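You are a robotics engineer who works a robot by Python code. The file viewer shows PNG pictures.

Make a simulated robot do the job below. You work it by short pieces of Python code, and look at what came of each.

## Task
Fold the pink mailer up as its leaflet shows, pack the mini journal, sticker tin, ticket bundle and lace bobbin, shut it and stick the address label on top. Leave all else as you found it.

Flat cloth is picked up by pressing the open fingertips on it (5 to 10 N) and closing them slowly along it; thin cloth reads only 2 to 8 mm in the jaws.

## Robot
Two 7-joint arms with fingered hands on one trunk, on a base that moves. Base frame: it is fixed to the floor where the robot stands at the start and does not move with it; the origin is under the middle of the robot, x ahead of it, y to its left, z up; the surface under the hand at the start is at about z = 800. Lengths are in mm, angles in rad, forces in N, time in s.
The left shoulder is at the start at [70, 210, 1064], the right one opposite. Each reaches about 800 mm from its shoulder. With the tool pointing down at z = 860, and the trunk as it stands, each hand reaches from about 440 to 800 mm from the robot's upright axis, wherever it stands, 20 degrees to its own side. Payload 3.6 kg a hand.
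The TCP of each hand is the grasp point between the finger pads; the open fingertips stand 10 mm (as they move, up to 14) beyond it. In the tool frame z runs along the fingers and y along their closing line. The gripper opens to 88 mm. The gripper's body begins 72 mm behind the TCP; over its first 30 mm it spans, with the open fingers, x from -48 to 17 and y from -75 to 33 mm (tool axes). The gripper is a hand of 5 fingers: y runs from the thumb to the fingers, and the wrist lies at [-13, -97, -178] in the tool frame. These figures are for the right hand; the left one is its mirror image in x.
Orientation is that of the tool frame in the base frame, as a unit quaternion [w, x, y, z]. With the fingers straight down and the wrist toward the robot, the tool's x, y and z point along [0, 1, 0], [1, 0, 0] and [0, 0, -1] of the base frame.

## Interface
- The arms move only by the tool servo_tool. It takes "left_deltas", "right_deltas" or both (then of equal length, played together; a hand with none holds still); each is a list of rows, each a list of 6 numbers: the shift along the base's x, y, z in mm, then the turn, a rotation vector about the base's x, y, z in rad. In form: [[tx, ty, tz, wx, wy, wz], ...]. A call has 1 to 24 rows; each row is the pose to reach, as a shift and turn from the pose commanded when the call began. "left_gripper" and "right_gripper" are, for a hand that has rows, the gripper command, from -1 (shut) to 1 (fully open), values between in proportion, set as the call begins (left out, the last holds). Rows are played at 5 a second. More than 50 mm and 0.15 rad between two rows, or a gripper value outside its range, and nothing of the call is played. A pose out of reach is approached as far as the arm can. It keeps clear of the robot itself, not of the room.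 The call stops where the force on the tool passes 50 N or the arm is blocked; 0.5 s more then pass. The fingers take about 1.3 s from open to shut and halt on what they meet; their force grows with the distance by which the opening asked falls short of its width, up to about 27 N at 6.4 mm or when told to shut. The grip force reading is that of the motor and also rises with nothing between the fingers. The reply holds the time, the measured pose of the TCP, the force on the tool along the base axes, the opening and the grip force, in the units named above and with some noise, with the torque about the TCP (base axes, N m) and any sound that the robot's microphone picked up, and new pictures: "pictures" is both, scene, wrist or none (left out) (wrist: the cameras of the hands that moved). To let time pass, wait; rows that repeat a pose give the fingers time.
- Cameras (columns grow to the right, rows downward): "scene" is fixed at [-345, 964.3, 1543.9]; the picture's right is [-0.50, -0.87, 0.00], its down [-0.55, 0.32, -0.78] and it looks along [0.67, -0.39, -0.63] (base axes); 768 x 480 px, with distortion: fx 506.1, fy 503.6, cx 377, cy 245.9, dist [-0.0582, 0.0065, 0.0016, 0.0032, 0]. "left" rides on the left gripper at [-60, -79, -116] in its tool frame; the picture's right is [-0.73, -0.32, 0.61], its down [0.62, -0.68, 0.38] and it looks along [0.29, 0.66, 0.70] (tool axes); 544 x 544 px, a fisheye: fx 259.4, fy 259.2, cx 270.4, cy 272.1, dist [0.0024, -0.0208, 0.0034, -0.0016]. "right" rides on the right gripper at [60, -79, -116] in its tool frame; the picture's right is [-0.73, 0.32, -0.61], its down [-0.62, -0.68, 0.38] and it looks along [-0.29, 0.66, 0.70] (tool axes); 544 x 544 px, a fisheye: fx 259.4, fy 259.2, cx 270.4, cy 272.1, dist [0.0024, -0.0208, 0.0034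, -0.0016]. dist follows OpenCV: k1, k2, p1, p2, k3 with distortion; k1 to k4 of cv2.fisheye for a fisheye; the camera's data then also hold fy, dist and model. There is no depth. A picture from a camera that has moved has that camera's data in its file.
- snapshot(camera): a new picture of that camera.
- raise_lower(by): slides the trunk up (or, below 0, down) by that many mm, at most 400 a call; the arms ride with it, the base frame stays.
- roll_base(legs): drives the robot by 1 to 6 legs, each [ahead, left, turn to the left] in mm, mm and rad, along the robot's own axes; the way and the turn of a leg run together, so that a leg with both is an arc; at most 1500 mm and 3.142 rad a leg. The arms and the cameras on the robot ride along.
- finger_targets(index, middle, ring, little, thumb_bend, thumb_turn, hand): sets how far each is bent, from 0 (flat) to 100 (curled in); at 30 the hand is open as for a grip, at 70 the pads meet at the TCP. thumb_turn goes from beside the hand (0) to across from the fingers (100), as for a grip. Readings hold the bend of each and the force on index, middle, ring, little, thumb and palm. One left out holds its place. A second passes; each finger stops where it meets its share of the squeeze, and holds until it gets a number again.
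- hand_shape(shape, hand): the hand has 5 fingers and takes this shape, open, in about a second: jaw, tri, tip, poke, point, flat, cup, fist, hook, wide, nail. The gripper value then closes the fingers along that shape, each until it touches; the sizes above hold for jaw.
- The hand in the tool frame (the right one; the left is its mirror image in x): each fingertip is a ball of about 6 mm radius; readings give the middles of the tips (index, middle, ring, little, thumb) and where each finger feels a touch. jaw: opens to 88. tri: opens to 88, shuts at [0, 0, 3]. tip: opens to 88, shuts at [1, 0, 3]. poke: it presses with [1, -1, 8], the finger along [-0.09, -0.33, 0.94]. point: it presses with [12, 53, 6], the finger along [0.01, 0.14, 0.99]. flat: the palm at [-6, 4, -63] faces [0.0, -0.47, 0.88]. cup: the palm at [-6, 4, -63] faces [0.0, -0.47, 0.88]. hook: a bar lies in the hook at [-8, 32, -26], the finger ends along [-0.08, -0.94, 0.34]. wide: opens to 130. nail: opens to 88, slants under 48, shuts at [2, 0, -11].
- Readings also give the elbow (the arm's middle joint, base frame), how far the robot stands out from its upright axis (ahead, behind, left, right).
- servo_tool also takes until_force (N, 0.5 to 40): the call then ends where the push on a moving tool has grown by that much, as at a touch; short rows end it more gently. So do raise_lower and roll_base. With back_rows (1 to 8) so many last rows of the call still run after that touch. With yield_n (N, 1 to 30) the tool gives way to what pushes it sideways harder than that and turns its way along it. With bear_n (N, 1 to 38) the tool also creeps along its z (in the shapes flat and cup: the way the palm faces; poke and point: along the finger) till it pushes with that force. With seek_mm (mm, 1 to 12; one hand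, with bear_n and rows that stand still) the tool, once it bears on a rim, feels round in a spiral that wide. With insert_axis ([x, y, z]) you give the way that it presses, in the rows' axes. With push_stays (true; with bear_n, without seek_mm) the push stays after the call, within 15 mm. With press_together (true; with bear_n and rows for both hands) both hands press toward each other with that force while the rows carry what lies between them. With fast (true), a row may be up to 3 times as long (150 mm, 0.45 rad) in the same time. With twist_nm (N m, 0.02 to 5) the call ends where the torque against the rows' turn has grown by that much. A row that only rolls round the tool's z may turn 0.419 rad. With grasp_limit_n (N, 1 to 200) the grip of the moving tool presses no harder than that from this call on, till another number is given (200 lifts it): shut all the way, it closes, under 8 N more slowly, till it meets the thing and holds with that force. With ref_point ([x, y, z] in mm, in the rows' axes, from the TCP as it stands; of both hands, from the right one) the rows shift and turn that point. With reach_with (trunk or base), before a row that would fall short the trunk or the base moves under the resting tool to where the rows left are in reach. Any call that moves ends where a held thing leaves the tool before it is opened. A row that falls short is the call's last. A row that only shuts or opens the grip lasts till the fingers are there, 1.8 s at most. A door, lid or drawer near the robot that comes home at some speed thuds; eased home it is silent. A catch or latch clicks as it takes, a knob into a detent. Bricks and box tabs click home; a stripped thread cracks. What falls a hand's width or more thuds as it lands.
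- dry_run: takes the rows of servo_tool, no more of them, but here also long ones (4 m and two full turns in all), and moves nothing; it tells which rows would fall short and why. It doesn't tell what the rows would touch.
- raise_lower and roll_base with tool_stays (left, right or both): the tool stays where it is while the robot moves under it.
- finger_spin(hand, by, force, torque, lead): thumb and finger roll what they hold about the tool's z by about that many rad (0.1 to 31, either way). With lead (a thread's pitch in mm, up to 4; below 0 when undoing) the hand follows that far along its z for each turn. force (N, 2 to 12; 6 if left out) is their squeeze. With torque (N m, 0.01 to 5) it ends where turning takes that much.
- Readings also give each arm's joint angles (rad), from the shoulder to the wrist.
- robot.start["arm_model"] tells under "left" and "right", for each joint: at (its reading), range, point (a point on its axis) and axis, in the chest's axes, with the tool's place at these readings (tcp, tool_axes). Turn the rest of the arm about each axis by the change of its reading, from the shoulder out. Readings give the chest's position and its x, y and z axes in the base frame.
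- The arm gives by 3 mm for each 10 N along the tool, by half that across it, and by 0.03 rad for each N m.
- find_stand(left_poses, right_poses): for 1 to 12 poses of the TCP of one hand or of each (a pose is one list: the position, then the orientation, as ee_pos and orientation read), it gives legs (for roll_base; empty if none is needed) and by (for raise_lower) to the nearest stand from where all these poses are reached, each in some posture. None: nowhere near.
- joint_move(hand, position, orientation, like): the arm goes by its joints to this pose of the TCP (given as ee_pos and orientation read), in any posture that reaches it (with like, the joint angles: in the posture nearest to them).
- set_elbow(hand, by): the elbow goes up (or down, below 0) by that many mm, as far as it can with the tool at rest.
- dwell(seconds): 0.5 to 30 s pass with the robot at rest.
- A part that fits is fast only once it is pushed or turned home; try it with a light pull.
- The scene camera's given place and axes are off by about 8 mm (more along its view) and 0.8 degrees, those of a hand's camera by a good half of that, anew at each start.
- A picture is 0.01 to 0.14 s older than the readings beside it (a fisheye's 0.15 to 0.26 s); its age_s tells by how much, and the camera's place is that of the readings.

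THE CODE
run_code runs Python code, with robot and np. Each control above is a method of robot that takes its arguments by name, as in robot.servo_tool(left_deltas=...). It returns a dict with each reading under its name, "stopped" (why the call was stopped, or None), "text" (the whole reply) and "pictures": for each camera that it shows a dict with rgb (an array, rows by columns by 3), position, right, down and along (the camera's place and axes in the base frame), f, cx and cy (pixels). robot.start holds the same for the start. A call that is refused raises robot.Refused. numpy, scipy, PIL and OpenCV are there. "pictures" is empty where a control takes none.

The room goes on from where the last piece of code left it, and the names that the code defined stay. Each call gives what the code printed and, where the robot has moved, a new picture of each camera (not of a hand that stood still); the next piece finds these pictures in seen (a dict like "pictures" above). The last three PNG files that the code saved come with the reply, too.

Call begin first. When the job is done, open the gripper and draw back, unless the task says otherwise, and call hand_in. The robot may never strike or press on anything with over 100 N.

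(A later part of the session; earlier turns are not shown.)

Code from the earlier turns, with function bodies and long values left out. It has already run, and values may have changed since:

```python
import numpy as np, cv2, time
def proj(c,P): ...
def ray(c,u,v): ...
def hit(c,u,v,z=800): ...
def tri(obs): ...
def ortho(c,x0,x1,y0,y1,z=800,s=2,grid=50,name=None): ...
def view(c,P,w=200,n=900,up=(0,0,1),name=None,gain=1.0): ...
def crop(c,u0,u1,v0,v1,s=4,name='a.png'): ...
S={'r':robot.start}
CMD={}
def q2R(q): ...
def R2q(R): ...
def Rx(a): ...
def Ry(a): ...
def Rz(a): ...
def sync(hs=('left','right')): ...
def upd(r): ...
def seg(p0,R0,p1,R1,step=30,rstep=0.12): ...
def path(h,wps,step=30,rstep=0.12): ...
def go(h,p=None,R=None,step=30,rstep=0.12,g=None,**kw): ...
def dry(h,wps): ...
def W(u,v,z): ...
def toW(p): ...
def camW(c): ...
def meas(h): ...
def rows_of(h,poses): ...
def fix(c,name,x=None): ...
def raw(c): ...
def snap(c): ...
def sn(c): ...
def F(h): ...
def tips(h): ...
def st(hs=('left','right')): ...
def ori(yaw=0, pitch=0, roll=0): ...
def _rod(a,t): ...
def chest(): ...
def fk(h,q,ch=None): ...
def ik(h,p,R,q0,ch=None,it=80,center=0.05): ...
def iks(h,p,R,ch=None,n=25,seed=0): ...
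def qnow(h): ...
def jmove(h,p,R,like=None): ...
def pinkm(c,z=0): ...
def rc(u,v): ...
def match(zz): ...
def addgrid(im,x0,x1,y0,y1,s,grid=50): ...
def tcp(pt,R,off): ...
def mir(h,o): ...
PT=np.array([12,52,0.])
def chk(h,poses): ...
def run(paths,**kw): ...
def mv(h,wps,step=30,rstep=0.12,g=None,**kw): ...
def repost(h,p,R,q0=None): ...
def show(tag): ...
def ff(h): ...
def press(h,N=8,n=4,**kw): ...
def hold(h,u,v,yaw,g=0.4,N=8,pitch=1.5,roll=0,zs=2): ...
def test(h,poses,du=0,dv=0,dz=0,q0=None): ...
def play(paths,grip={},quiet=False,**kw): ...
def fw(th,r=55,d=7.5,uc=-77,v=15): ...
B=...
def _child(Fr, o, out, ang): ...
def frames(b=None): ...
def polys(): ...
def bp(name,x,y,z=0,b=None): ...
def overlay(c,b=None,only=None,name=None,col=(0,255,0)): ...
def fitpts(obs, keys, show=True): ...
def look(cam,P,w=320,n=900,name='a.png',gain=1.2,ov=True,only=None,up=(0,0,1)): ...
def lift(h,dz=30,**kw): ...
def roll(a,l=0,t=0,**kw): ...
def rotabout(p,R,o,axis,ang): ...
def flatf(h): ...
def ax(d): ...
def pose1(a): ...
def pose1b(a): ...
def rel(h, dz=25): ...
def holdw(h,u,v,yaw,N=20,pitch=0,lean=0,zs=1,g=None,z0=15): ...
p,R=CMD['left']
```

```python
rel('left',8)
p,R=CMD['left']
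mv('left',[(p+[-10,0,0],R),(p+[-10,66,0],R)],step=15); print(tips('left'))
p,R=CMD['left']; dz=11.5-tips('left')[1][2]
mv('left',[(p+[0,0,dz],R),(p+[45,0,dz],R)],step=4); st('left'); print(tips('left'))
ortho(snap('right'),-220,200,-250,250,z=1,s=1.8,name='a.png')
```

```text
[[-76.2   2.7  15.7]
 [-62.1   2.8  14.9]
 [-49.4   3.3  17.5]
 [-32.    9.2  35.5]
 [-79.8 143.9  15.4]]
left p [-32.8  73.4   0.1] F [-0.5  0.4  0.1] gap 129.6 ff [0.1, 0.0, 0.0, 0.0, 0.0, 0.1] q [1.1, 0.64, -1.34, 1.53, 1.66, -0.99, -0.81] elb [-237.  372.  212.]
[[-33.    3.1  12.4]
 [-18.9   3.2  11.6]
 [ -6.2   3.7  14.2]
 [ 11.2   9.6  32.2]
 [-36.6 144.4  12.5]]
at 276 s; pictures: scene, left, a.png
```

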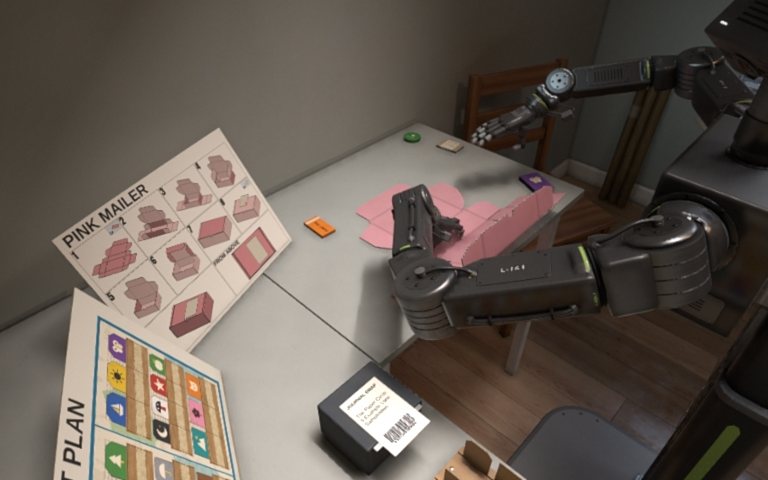

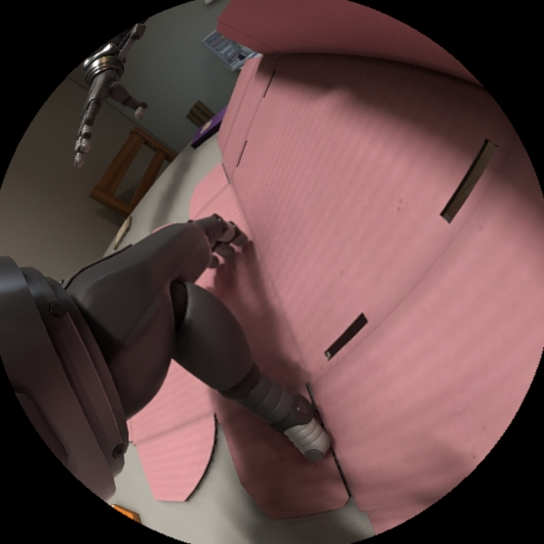

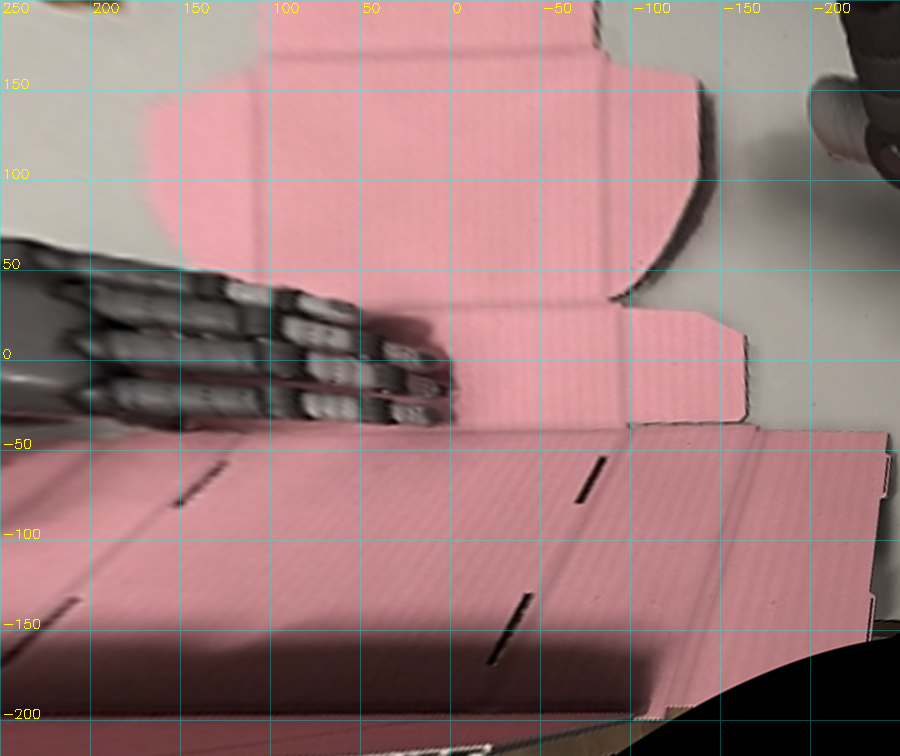

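```python
p,R=CMD['left']
mv('left',[(p+[0,0,20],R),(p+[-10,-30,50],R),([-70,8,55],R)],step=12)
B.update(u=-111,v=8,yaw=0.6)
look('right',[-60,0,30],w=420,name='a.png')
st()
```

```text
left p [-68.6   7.   56. ] F [0.1 0.7 0.2] gap 129.6 ff [0.0, 0.1, 0.0, 0.0, 0.1, 0.1] q [1.21, 0.58, -1.38, 1.73, 1.54, -1.0, -0.46] elb [-217.  358.  231.]
right p [  22.8 -230.6  119.3] F [-0.4  0.1  0. ] gap 95.7 ff [0.0, 0.1, 0.1, 0.0, 0.1, 0.0] q [1.77, 1.04, -2.01, 1.57, 2.38, -0.66, -0.97] elb [-295. -459.  349.]
at 278 s; pictures: scene, left, a.png
```

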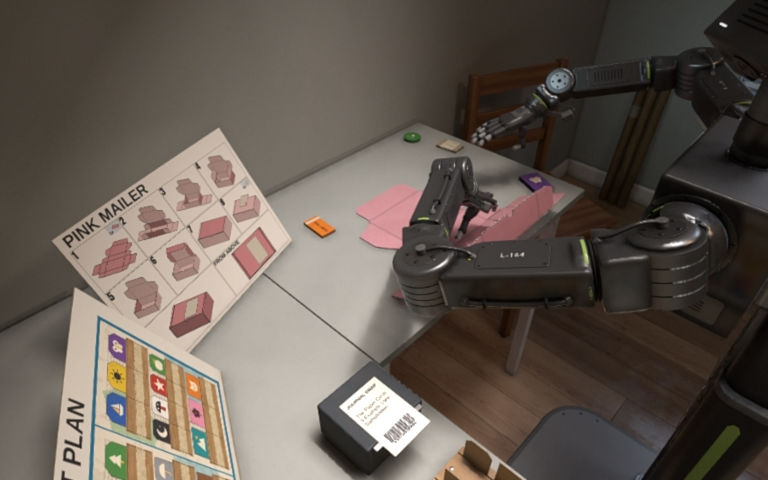

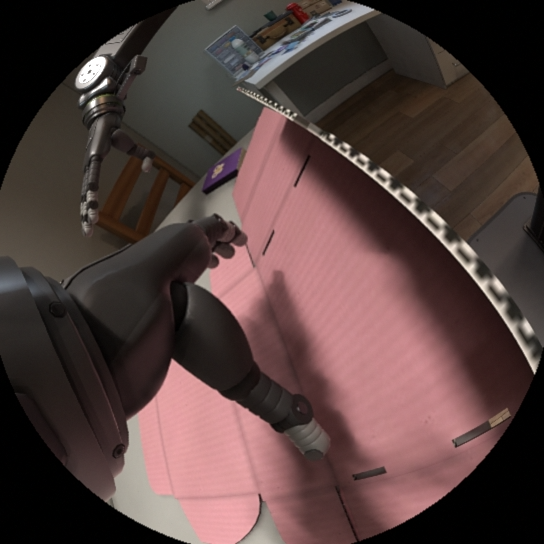

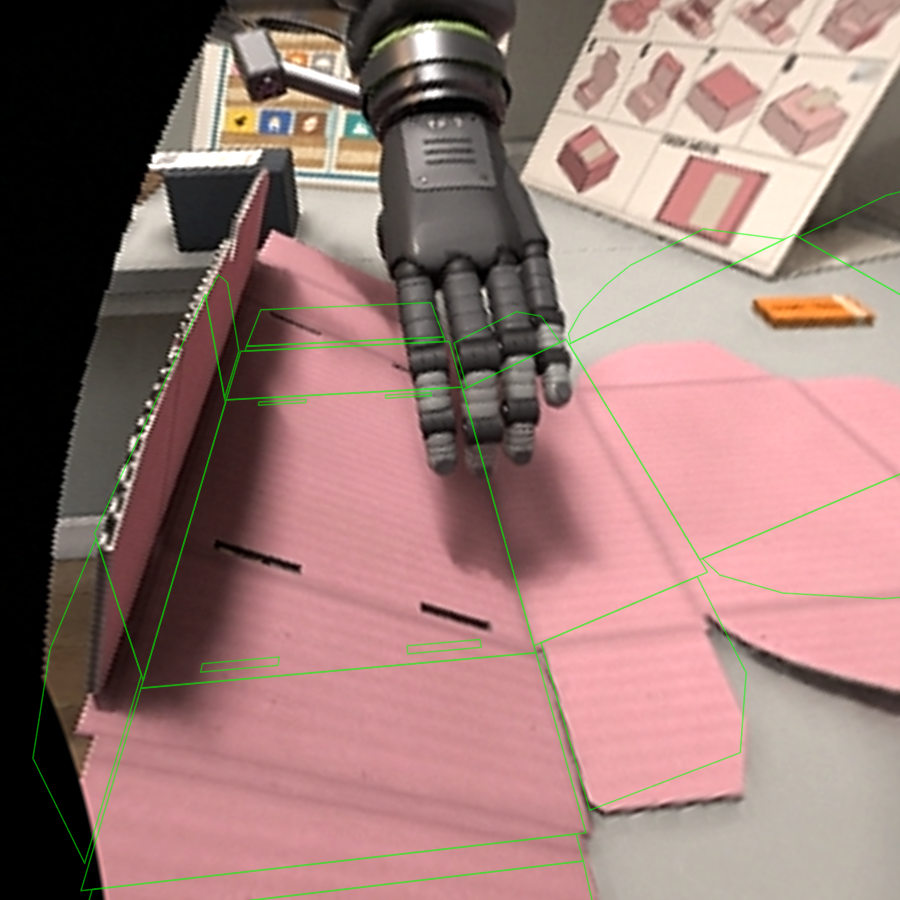

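```python
WOFF=np.array([-2,0,-12.6])
R=ori(-86,0.6)
mv('left',[(tcp([-108,0,62],R,WOFF),R)],step=12)
r=go('left',tcp([-112,0,4],R,WOFF),step=3,until_force=4); print(meas('left')[0],ff('left'))
p,R=CMD['left']; c0=p+R@WOFF
poses=[(tcp(c0+[0,0,1.5],Ry(-a)@ori(-88,0.6),WOFF),Ry(-a)@ori(-88,0.6)) for a in np.arange(3,22.1,3)]
run({'left':poses}); print(tips('left'),ff('left'))
r=press('left',22,n=6,insert_axis=[0,0,-1]); st('left'); print(tips('left'))
look('right',[-60,0,30],w=420,name='a.png')
```

```text
[-109.2   -0.3   -3.7] [0.  0.6 0.  0.  0.4 0. ]
[[-110.4  -70.7    9.3]
 [ -96.7  -71.    13.7]
 [ -86.1  -70.9   20.6]
 [ -76.2  -65.5   43.8]
 [-109.9   70.6    9.4]] [0.1 0.  0.  0.  0.1 0.1]
left p [-105.1   -0.3   -6.1] F [ 1.   2.  25.7] gap 129.9 ff [8.4, 1.8, 0.0, 0.0, 14.5, 0.0] q [1.01, 0.65, -1.47, 2.0, 0.84, -0.82, -0.23] elb [-251.  375.  187.]
[[-110.9  -72.2    5.9]
 [ -98.7  -71.     8.3]
 [ -87.4  -70.8   15.7]
 [ -77.6  -65.5   38.9]
 [-110.6   70.8    6.6]]
at 288 s; pictures: scene, left, a.png
```

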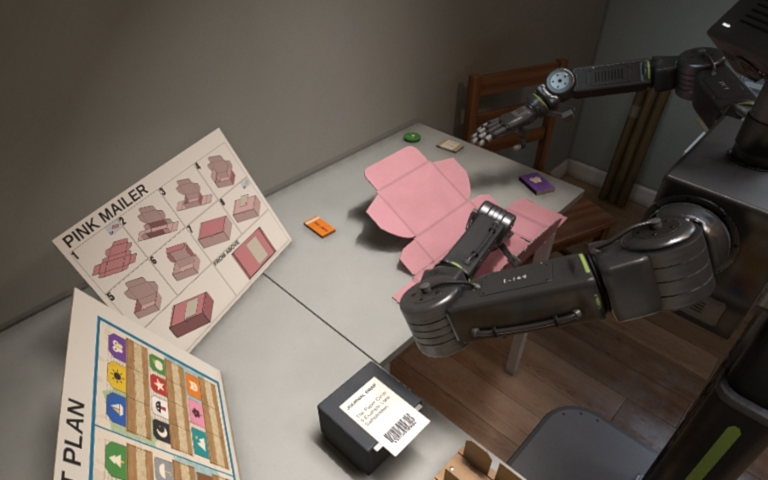

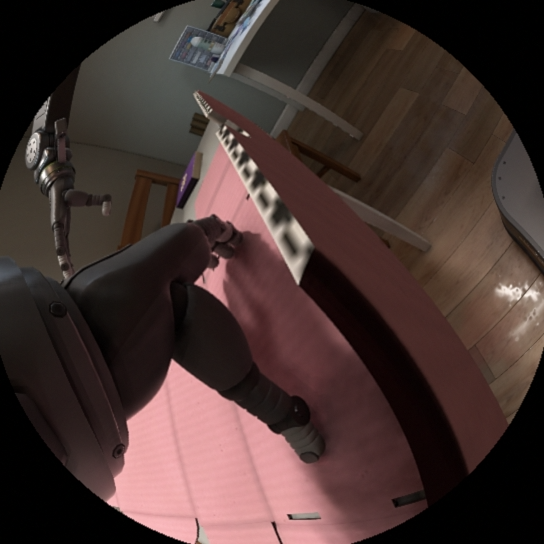

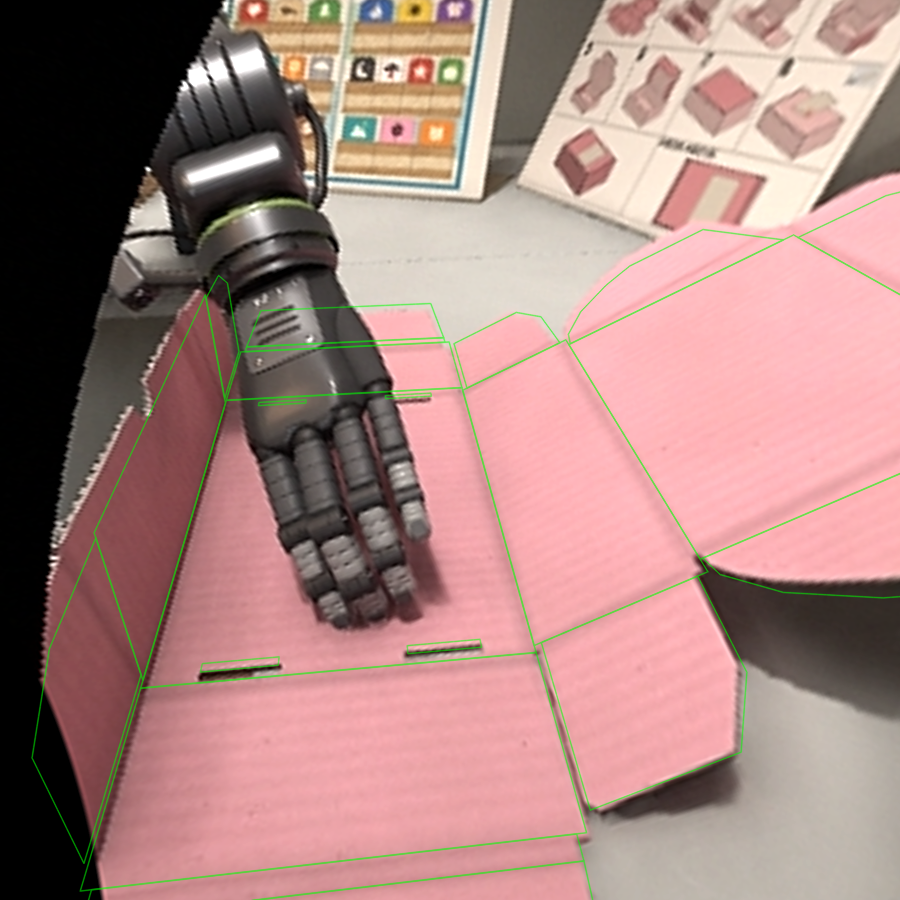

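```python
upd(robot.hand_shape(shape='point',hand='right'))
B.update(u=-111.5,v=7,yaw=0.5)
O,Rb=frames()['base']; hinge=O+Rb@np.array([72,0,0]); print(hinge)
def bk(th,r,v): 
    t=np.radians(th); return np.array([hinge[0]+r*np.cos(t),v,1+r*np.sin(t)])
R=ori(68,28)
wp=[(tcp([60,-185,70],R,PT),R),(tcp([62,-170,19],R,PT),R),(tcp([80,-114,19],R,PT),R)]
for dz in (0,-60):
  for du in (0,60):
    test('right',[wp[2],(tcp(bk(60,120,-114),R,PT),R),(tcp(bk(95,110,-114),ori(80,22),PT),ori(80,22)),(tcp(bk(115,55,-50),ori(88,15),PT),ori(88,15))],du,0,dz,q0=qnow('right'))
print(dry('right',wp))
```

```text
[-39.5   7.6   1. ]
right 0 0 0 
   [0.83 0.57 -0.81 0.98 2.04 -0.99 -1.42] e0 m0.42 elb[-264, -358, 158]
   [0.75 0.85 -0.76 1.53 1.96 -0.90 -1.04] e0 m0.52 elb[-311, -425, 179]
   [0.88 0.99 -0.96 1.68 2.08 -0.98 -1.09] e0 m0.43 elb[-321, -453, 217]
   [1.01 0.83 -1.22 1.62 1.96 -0.95 -1.08] e0 m0.47 elb[-277, -416, 212]
right 60 0 0 
   [0.65 0.76 -0.79 1.36 2.02 -0.86 -1.29] e0 m0.55 elb[-256, -404, 148]
   [0.55 0.98 -0.66 1.80 1.92 -0.81 -0.95] e0 m0.60 elb[-298, -454, 179]
   [0.65 1.12 -0.79 1.94 2.02 -0.92 -1.01] e0 m0.50 elb[-308, -477, 216]
   [0.88 0.95 -1.16 1.89 1.85 -0.88 -0.94] e0 m0.54 elb[-254, -444, 207]
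right 0 0 -60 
   [0.91 0.67 -0.88 1.14 2.05 -0.97 -1.25] e0 m0.45 elb[-264, -382, 123]
   [0.89 0.91 -0.83 1.60 1.99 -0.91 -0.91] e0 m0.51 elb[-303, -438, 151]
   [1.05 1.04 -1.02 1.73 2.13 -1.01 -0.99] e0 m0.40 elb[-315, -461, 189]
   [1.16 0.87 -1.27 1.70 2.02 -0.97 -0.97] e0 m0.44 elb[-271, -426, 186]
right 60 0 -60 
   [0.77 0.86 -0.87 1.49 2.04 -0.83 -1.14] e0 m0.58 elb[-251, -426, 121]
   [0.72 1.06 -0.72 1.87 1.96 -0.82 -0.81] e0 m0.59 elb[-289, -467, 153]
   [0.84 1.18 -0.84 1.99 2.09 -0.95 -0.90] e0 m0.46 elb[-300, -484, 187]
   [1.06 1.00 -1.20 1.96 1.92 -0.91 -0.84] e0 m0.50 elb[-246, -453, 181]
every row is in reach
right fingertips at the last pose, as now bent (base frame): [[509.0, 250.0, 823.0], [521.0, 173.0, 833.0], [533.0, 168.0, 836.0], [543.0, 165.0, 837.0], [502.0, 216.0, 828.0]]
at 290 s; pictures: scene, right
```

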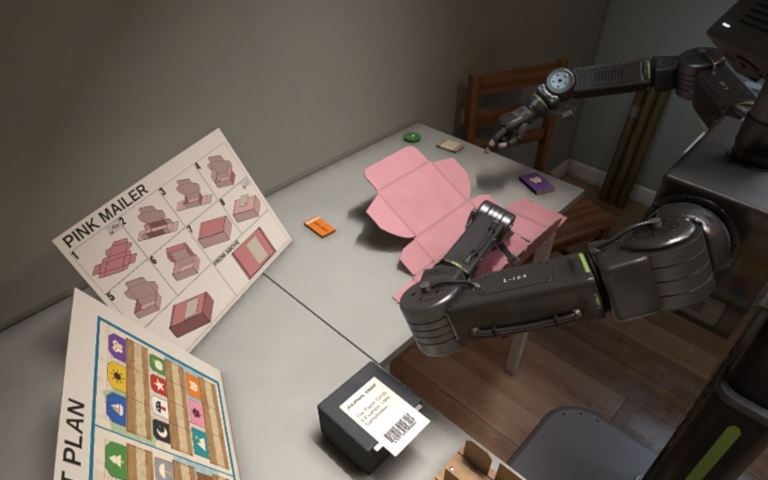

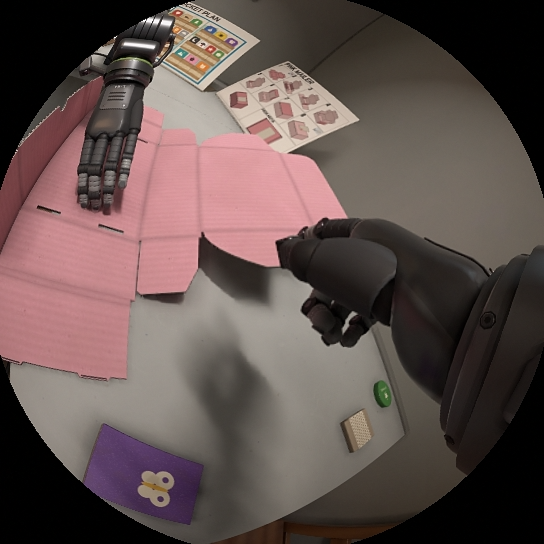

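```python
upd(robot.hand_shape(shape='point',hand='right')); upd(robot.dwell(seconds=0.5)); print(S['r']['right_fingertips'])
mv('right',wp[:2],step=20); mv('right',wp[2:],step=6); print(tips('right')[0],ff('right'),S['r'].get('right_touch'))
for th in (25,40,55):
    mv('right',[(tcp(bk(t,120,-114),R,PT),R) for t in (th-10,th-5,th) if t>10],step=6); print(th,tips('right')[0],ff('right'),S['r'].get('right_touch'),ff('left'))
B['back']=55
look('right',[0,-60,60],w=360,name='a.png')
look('scene',[-20,0,60],w=600,name='b.png')
```

```text
[[11.8, 51.8, -0.3], [-9.0, -5.7, -47.6], [-21.8, -7.1, -53.3], [-31.2, -9.1, -56.5], [15.0, 26.2, -22.6]]
[  79.2 -115.8   19.6] [0.  0.1 0.  0.2 0.1 0. ] None
25 [  68.2 -114.    53. ] [0.6 0.1 0.  0.  0.  0. ] [[14.3, 41.0, -49.2], None, None, None, None] [10.5  0.   0.1  0.  11.7  0.1]
40 [  53.  -112.6   80.7] [1.1 0.  0.  0.1 0.1 0. ] [[15.7, 39.9, -47.9], None, None, None, None] [10.4  0.   0.   0.  11.9  0.1]
55 [  28.6 -114.9   99. ] [1.5 0.  0.  0.  0.  0. ] [[17.6, 39.5, -47.6], None, None, None, None] [10.5  0.1  0.   0.  11.7  0.1]
at 302 s; pictures: scene, right, a.png, b.png
```

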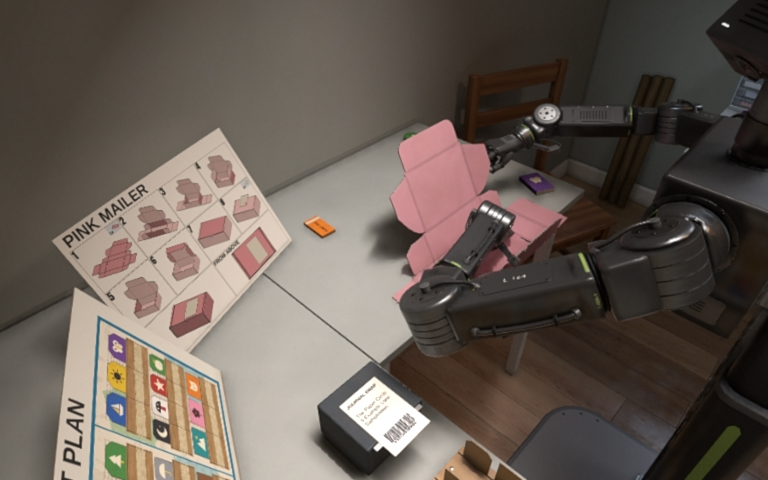

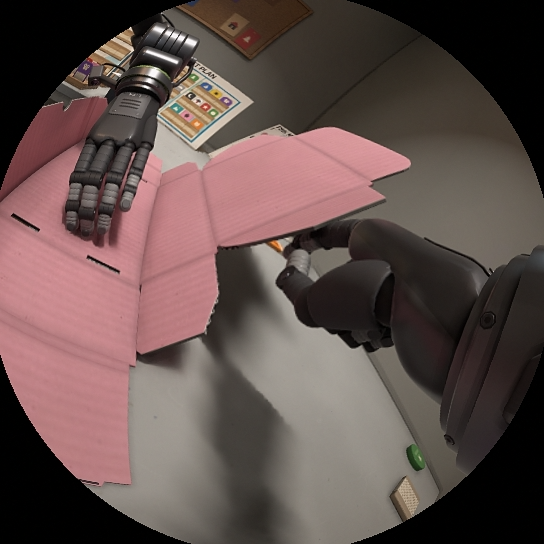

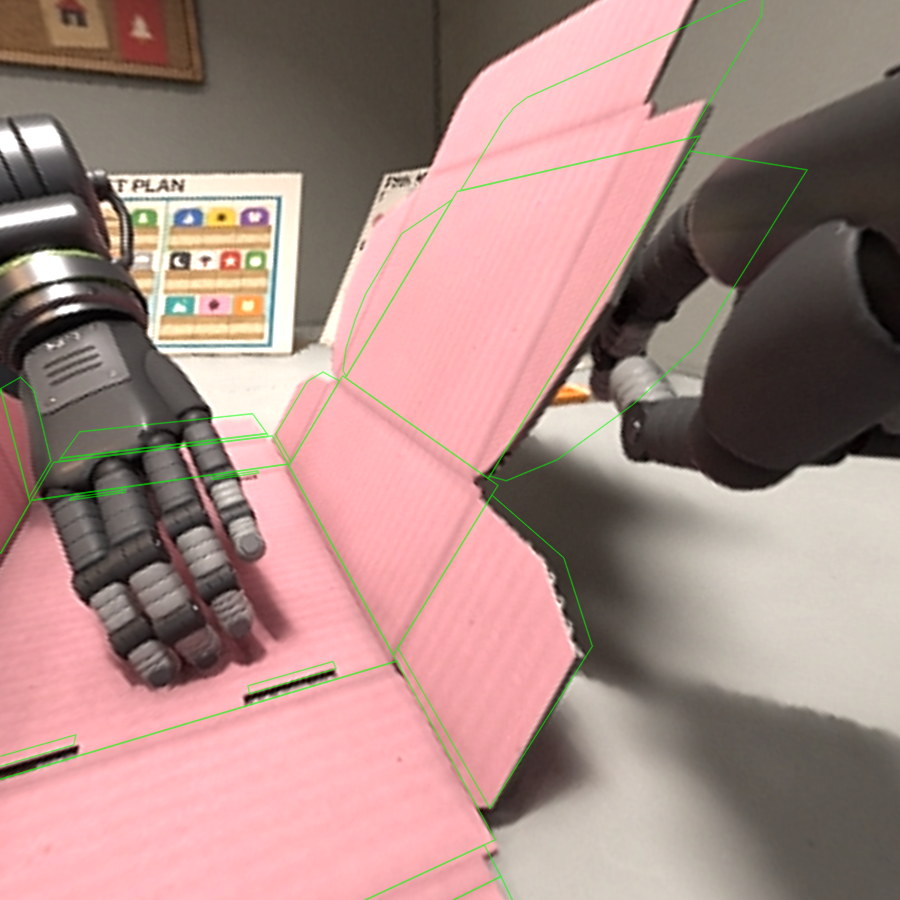

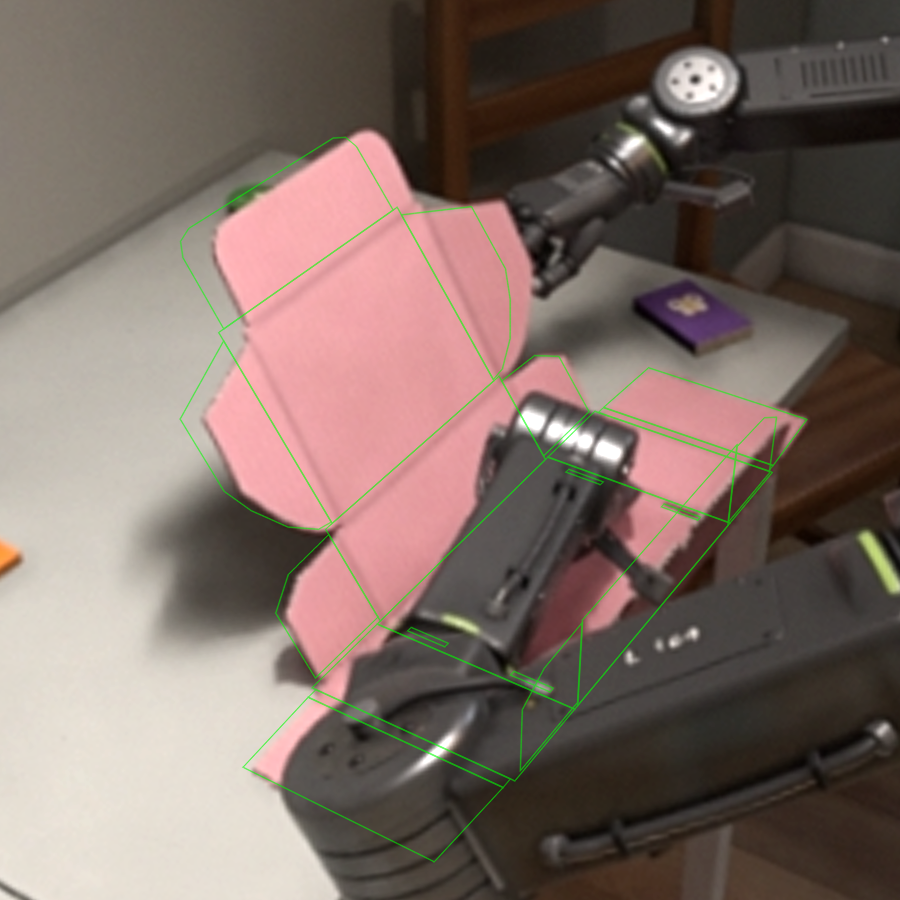

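```python
for th,r_,v,yaw,pt in ((66,112,-105,73,26),(77,104,-92,79,23),(88,97,-78,84,20)):
    R=ori(yaw,pt); mv('right',[(tcp(bk(th,r_,v),R,PT),R)],step=5); print(th,tips('right')[0],ff('right'),S['r'].get('right_touch'),ff('left'))
B.update(back=85,lid=10,wr=20)
look('right',[-40,-60,70],w=360,name='a.png')
look('scene',[-60,0,80],w=600,name='b.png')
```

```text
66 [   6.4 -103.9  103.8] [2.  0.  0.1 0.  0.1 0. ] [[17.3, 45.0, -35.7], None, None, None, None] [11.7  0.   0.   0.1 11.1  0. ]
77 [-14.3 -93.8 102.6] [2.  0.1 0.  0.  0.1 0. ] [[17.2, 50.3, -13.5], None, None, None, None] [10.2  0.   0.1  0.1 11.7  0.1]
88 [-36.6 -78.5  99. ] [0.9 0.  0.  0.1 0.8 0. ] [[17.9, 48.9, -14.5], None, None, None, [19.8, 26.8, -21.3]] [10.3  0.   0.1  0.  12.   0. ]
at 307 s; pictures: scene, right, a.png, b.png
```

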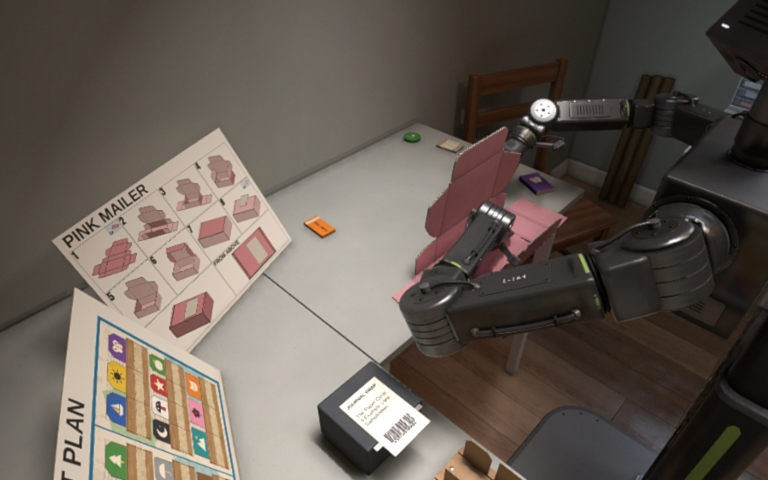

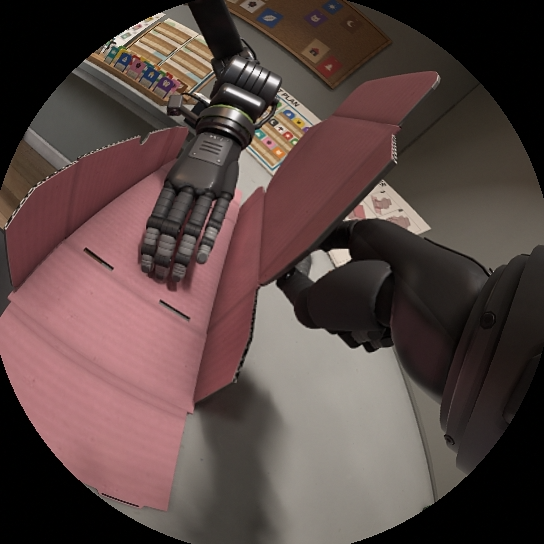

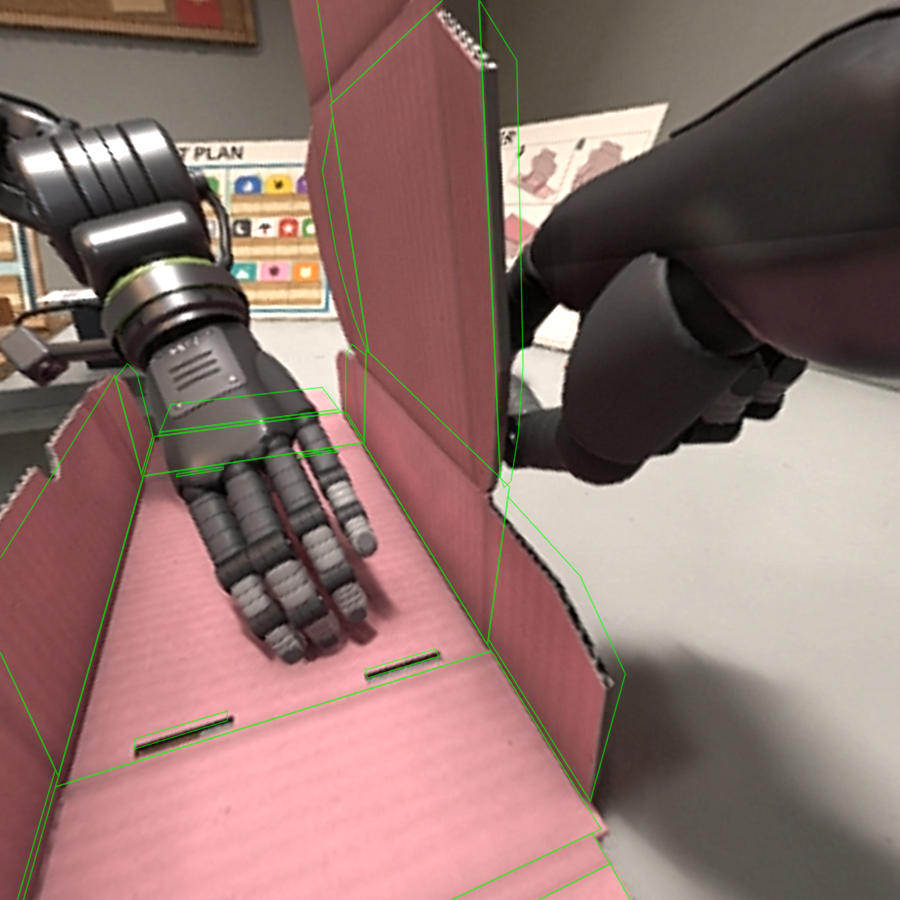

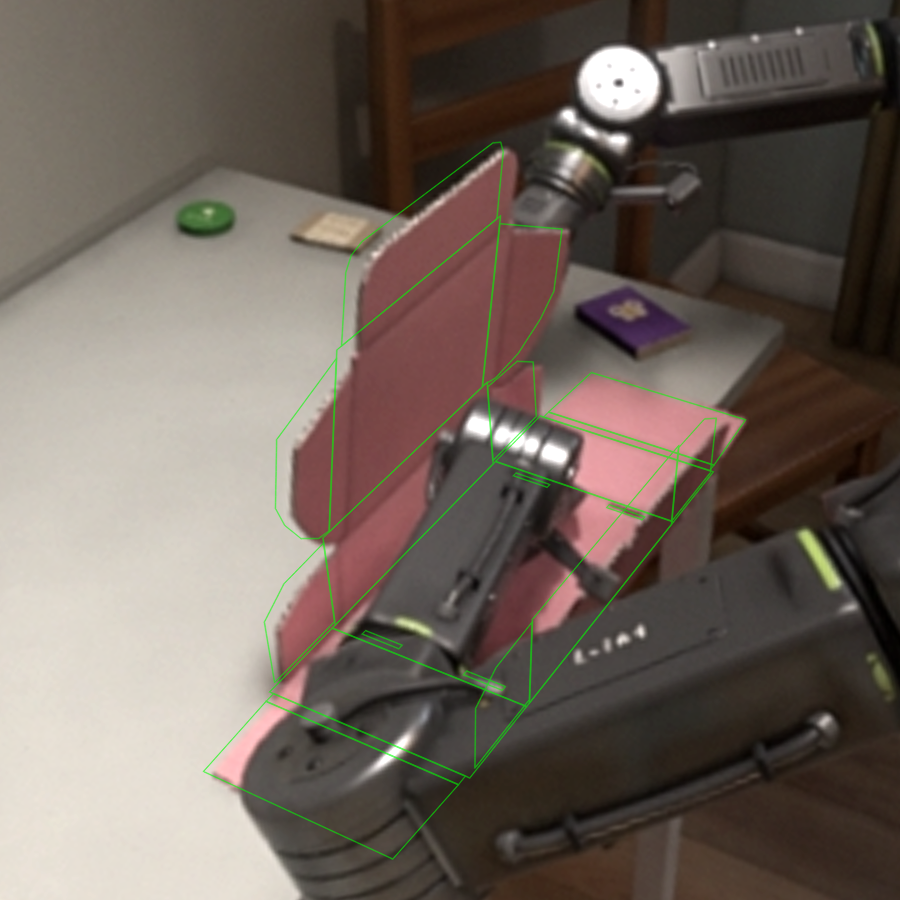

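```python
for th,r_,v,yaw,pt in ((96,86,-66,87,18),(106,78,-58,88,16),(113,76,-55,88,16)):
    R=ori(yaw,pt); mv('right',[(tcp(bk(th,r_,v),R,PT),R)],step=4); print(th,tips('right')[0],ff('right'),S['r'].get('right_touch'),ff('left'),F('left'))
B.update(back=118,lid=3,wr=20)
look('right',[-80,-60,70],w=360,name='a.png')
look('scene',[-80,0,80],w=600,name='b.png')
```

```text
96 [-49.4 -65.9  88.1] [0.1 0.  0.1 0.  2.  0. ] [None, None, None, None, [20.4, 29.7, -19.5]] [10.8  0.   0.   0.  11.4  0. ] [ 0.5 -0.  21.8]
106 [-60.5 -59.5  77.6] [0.2 0.  0.1 0.  2.2 0. ] [None, None, None, None, [20.2, 25.0, -17.2]] [ 9.9  0.1  0.   0.1 11.7  0.1] [ 2.  -0.3 21.8]
113 [-69.  -56.6  73. ] [1.1 0.1 0.1 0.1 3.9 0. ] [[15.9, 50.9, 2.8], None, None, None, [19.3, 24.4, -18.2]] [11.4  0.   0.   0.  11.1  0. ] [ 0.3  1.1 22.6]
at 311 s; pictures: scene, right, a.png, b.png
```

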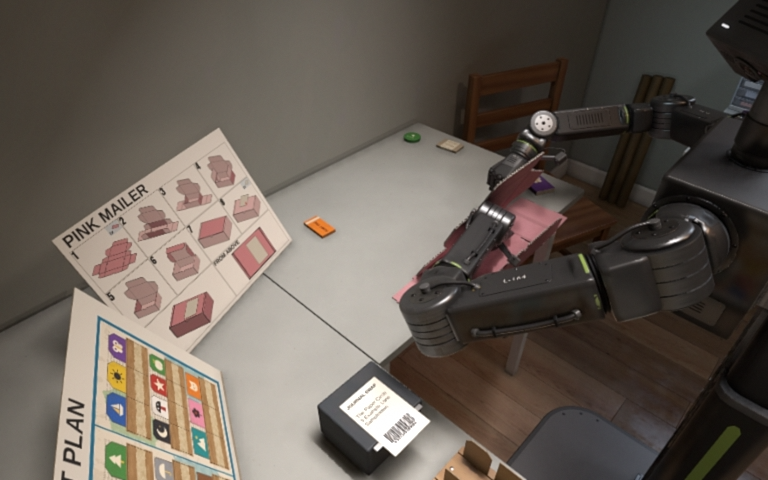

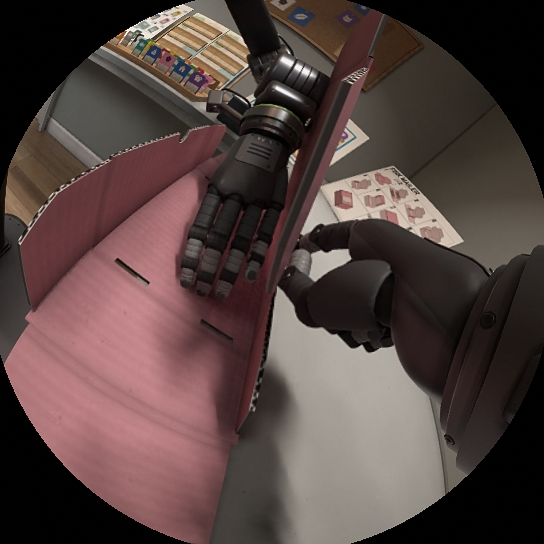

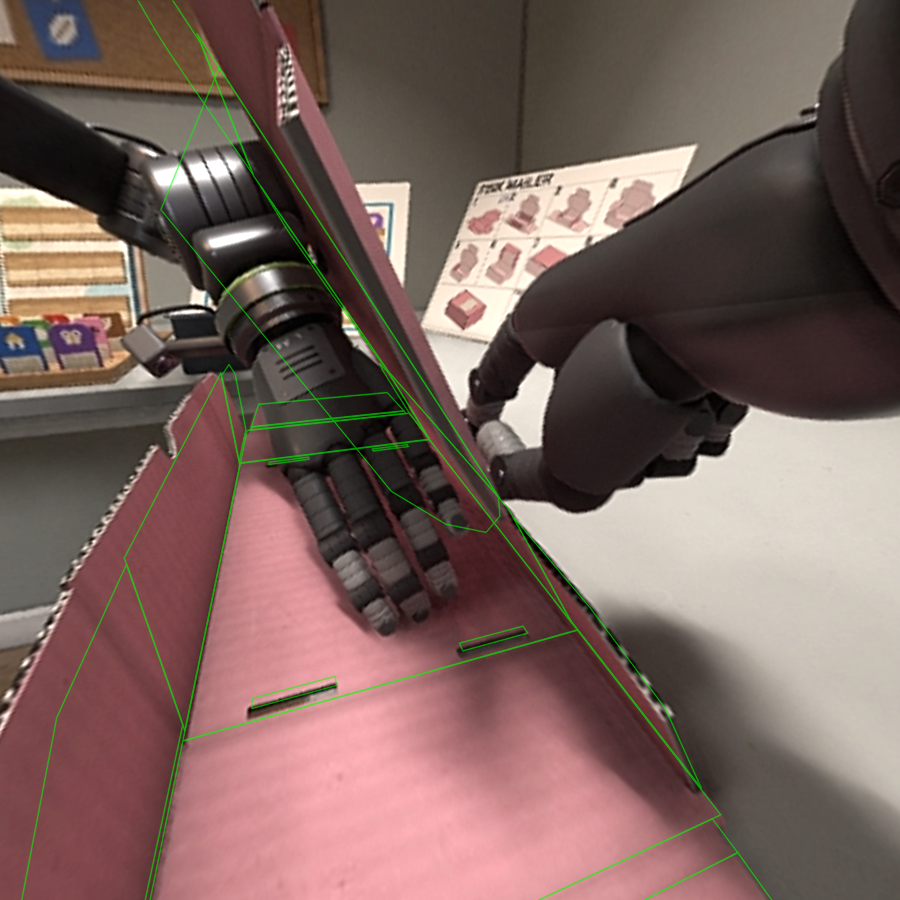

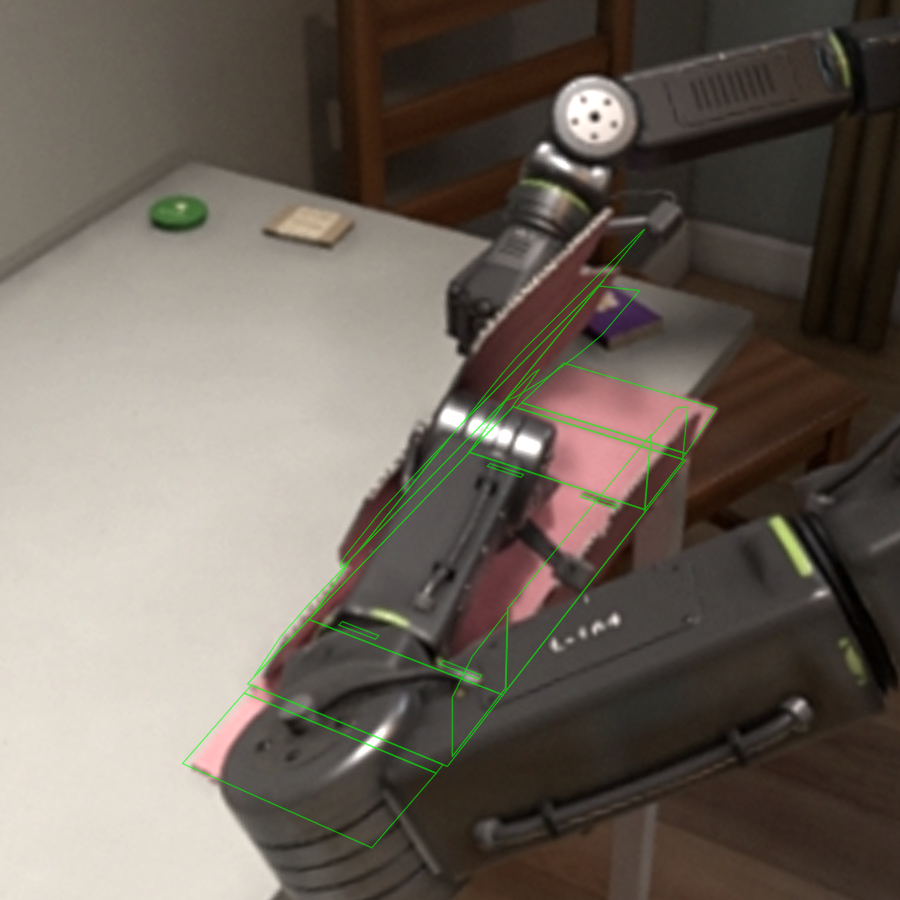

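```python
R=ori(88,16); mv('right',[(tcp(bk(119.5,72,-55),R,PT),R)],step=3); print(tips('right')[0],ff('right'),F('right'),ff('left'),F('left'))
for i in range(3):
    upd(robot.dwell(seconds=1.5)); print(ff('right'),F('right'))
B.update(back=125,lid=-15,wr=8)
look('right',[-80,-60,70],w=360,name='a.png')
for th in (108,96,84,72):
    for k in range(3):
        r=play({'right':path('right',[(tcp(bk(th,76,-57),R,PT),R)],step=5)})
        if not r['stopped']: break
    print(th,tips('right')[0],ff('right'))
    if ff('right').max()<0.2: break
B.update(back=90,lid=0,wr=8)
look('right',[-60,-60,70],w=360,name='b.png')
```

```text
[-73.9 -55.2  66.8] [1.  0.1 0.  0.  8.8 0. ] [ 8.1 -2.7  6.8] [10.4  0.   0.   0.  12.3  1.3] [ 0.6 -0.7 22.4]
[0.3 0.1 0.  0.  9.9 0. ] [ 8.7 -0.7  7.3]
[ 0.   0.1  0.1  0.  10.3  0. ] [ 8.3 -0.4  7.8]
[ 0.   0.1  0.1  0.  10.8  0. ] [7.9 1.  8. ]
108 [-62.2 -56.6  74.1] [0.  0.  0.1 0.  1.  0. ]
96 [-47.4 -55.8  78.4] [0.  0.1 0.  0.  0.1 0. ]
at 320 s; pictures: scene, right, a.png, b.png
```

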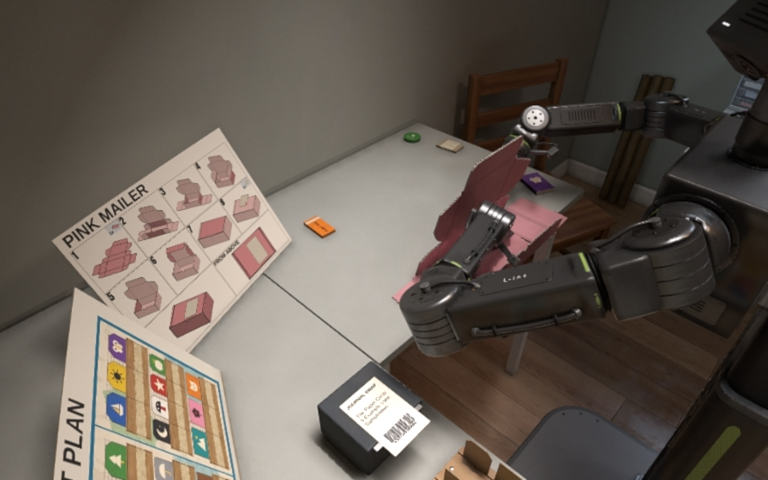

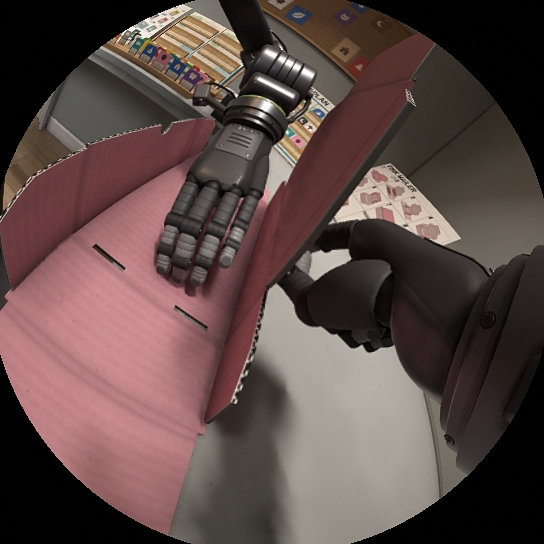

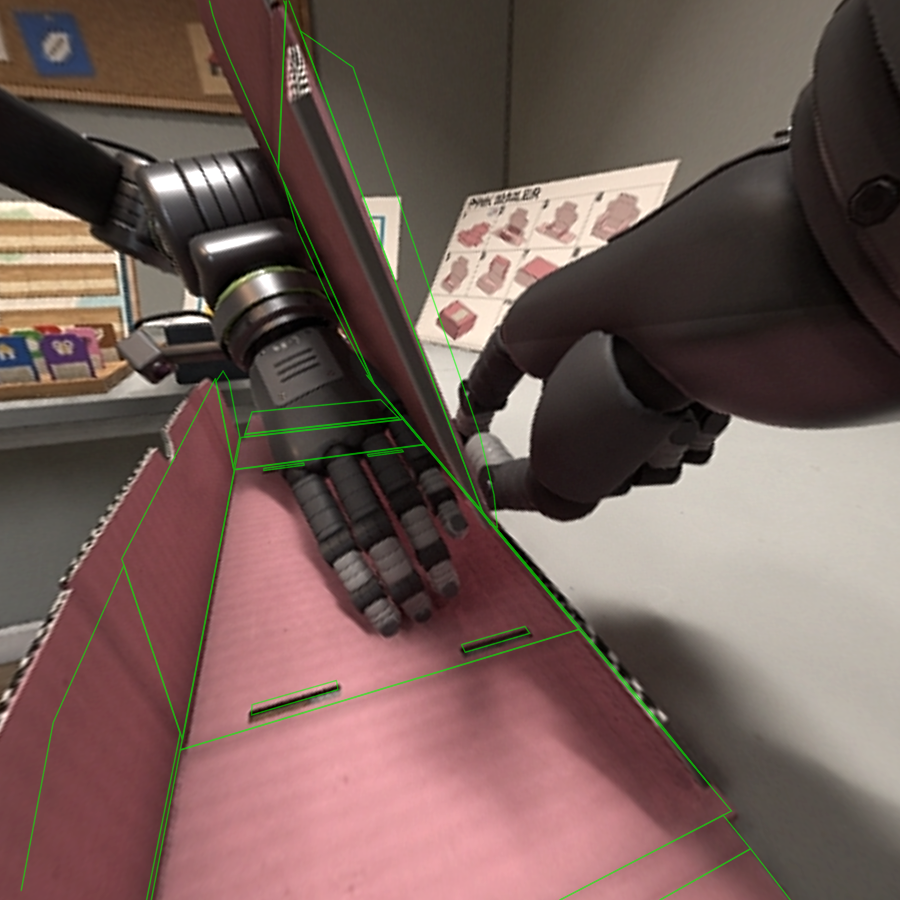

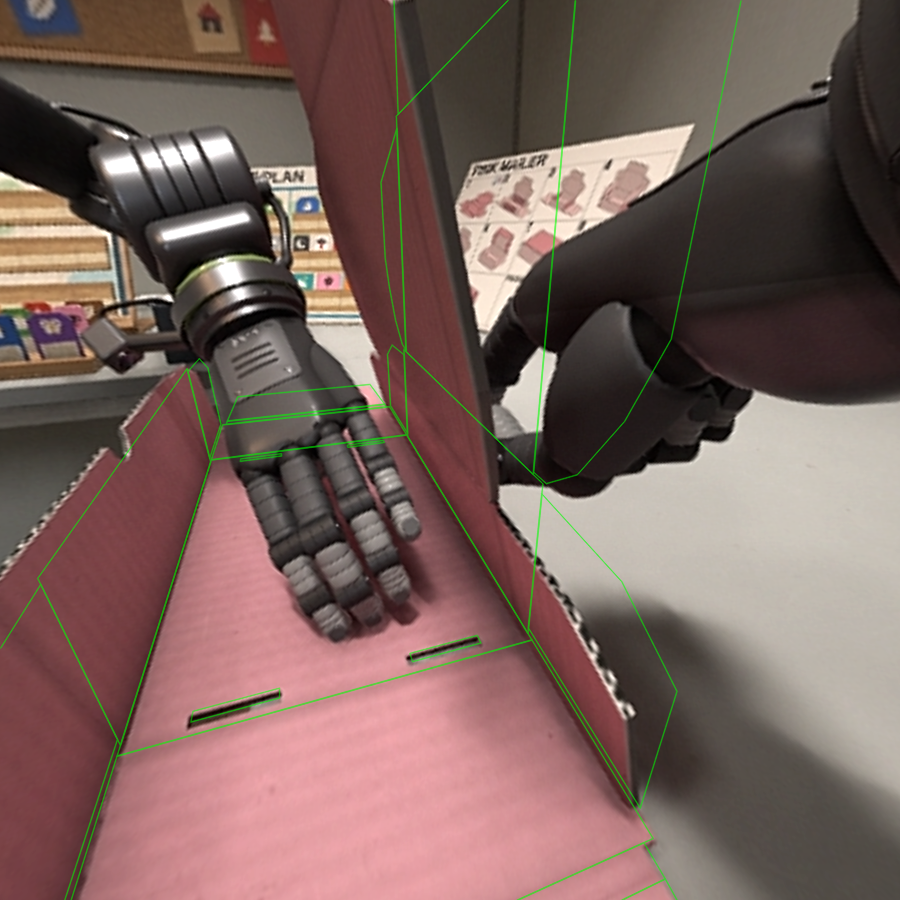

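```python
mv('right',[(tcp([-15,-70,85],R,PT),R),(tcp([-10,-150,110],R,PT),R),([-80,-215,110],ori(60,10))],step=20)
B.update(back=100,lid=2,wr=10,front=80)
vc=look('right',[-110,-60,70],w=380,name='a.png')
upd(robot.dwell(seconds=25))
vc=look('right',[-110,-60,70],w=380,name='b.png')
```

```text
at 348 s; pictures: scene, right, a.png, b.png
```

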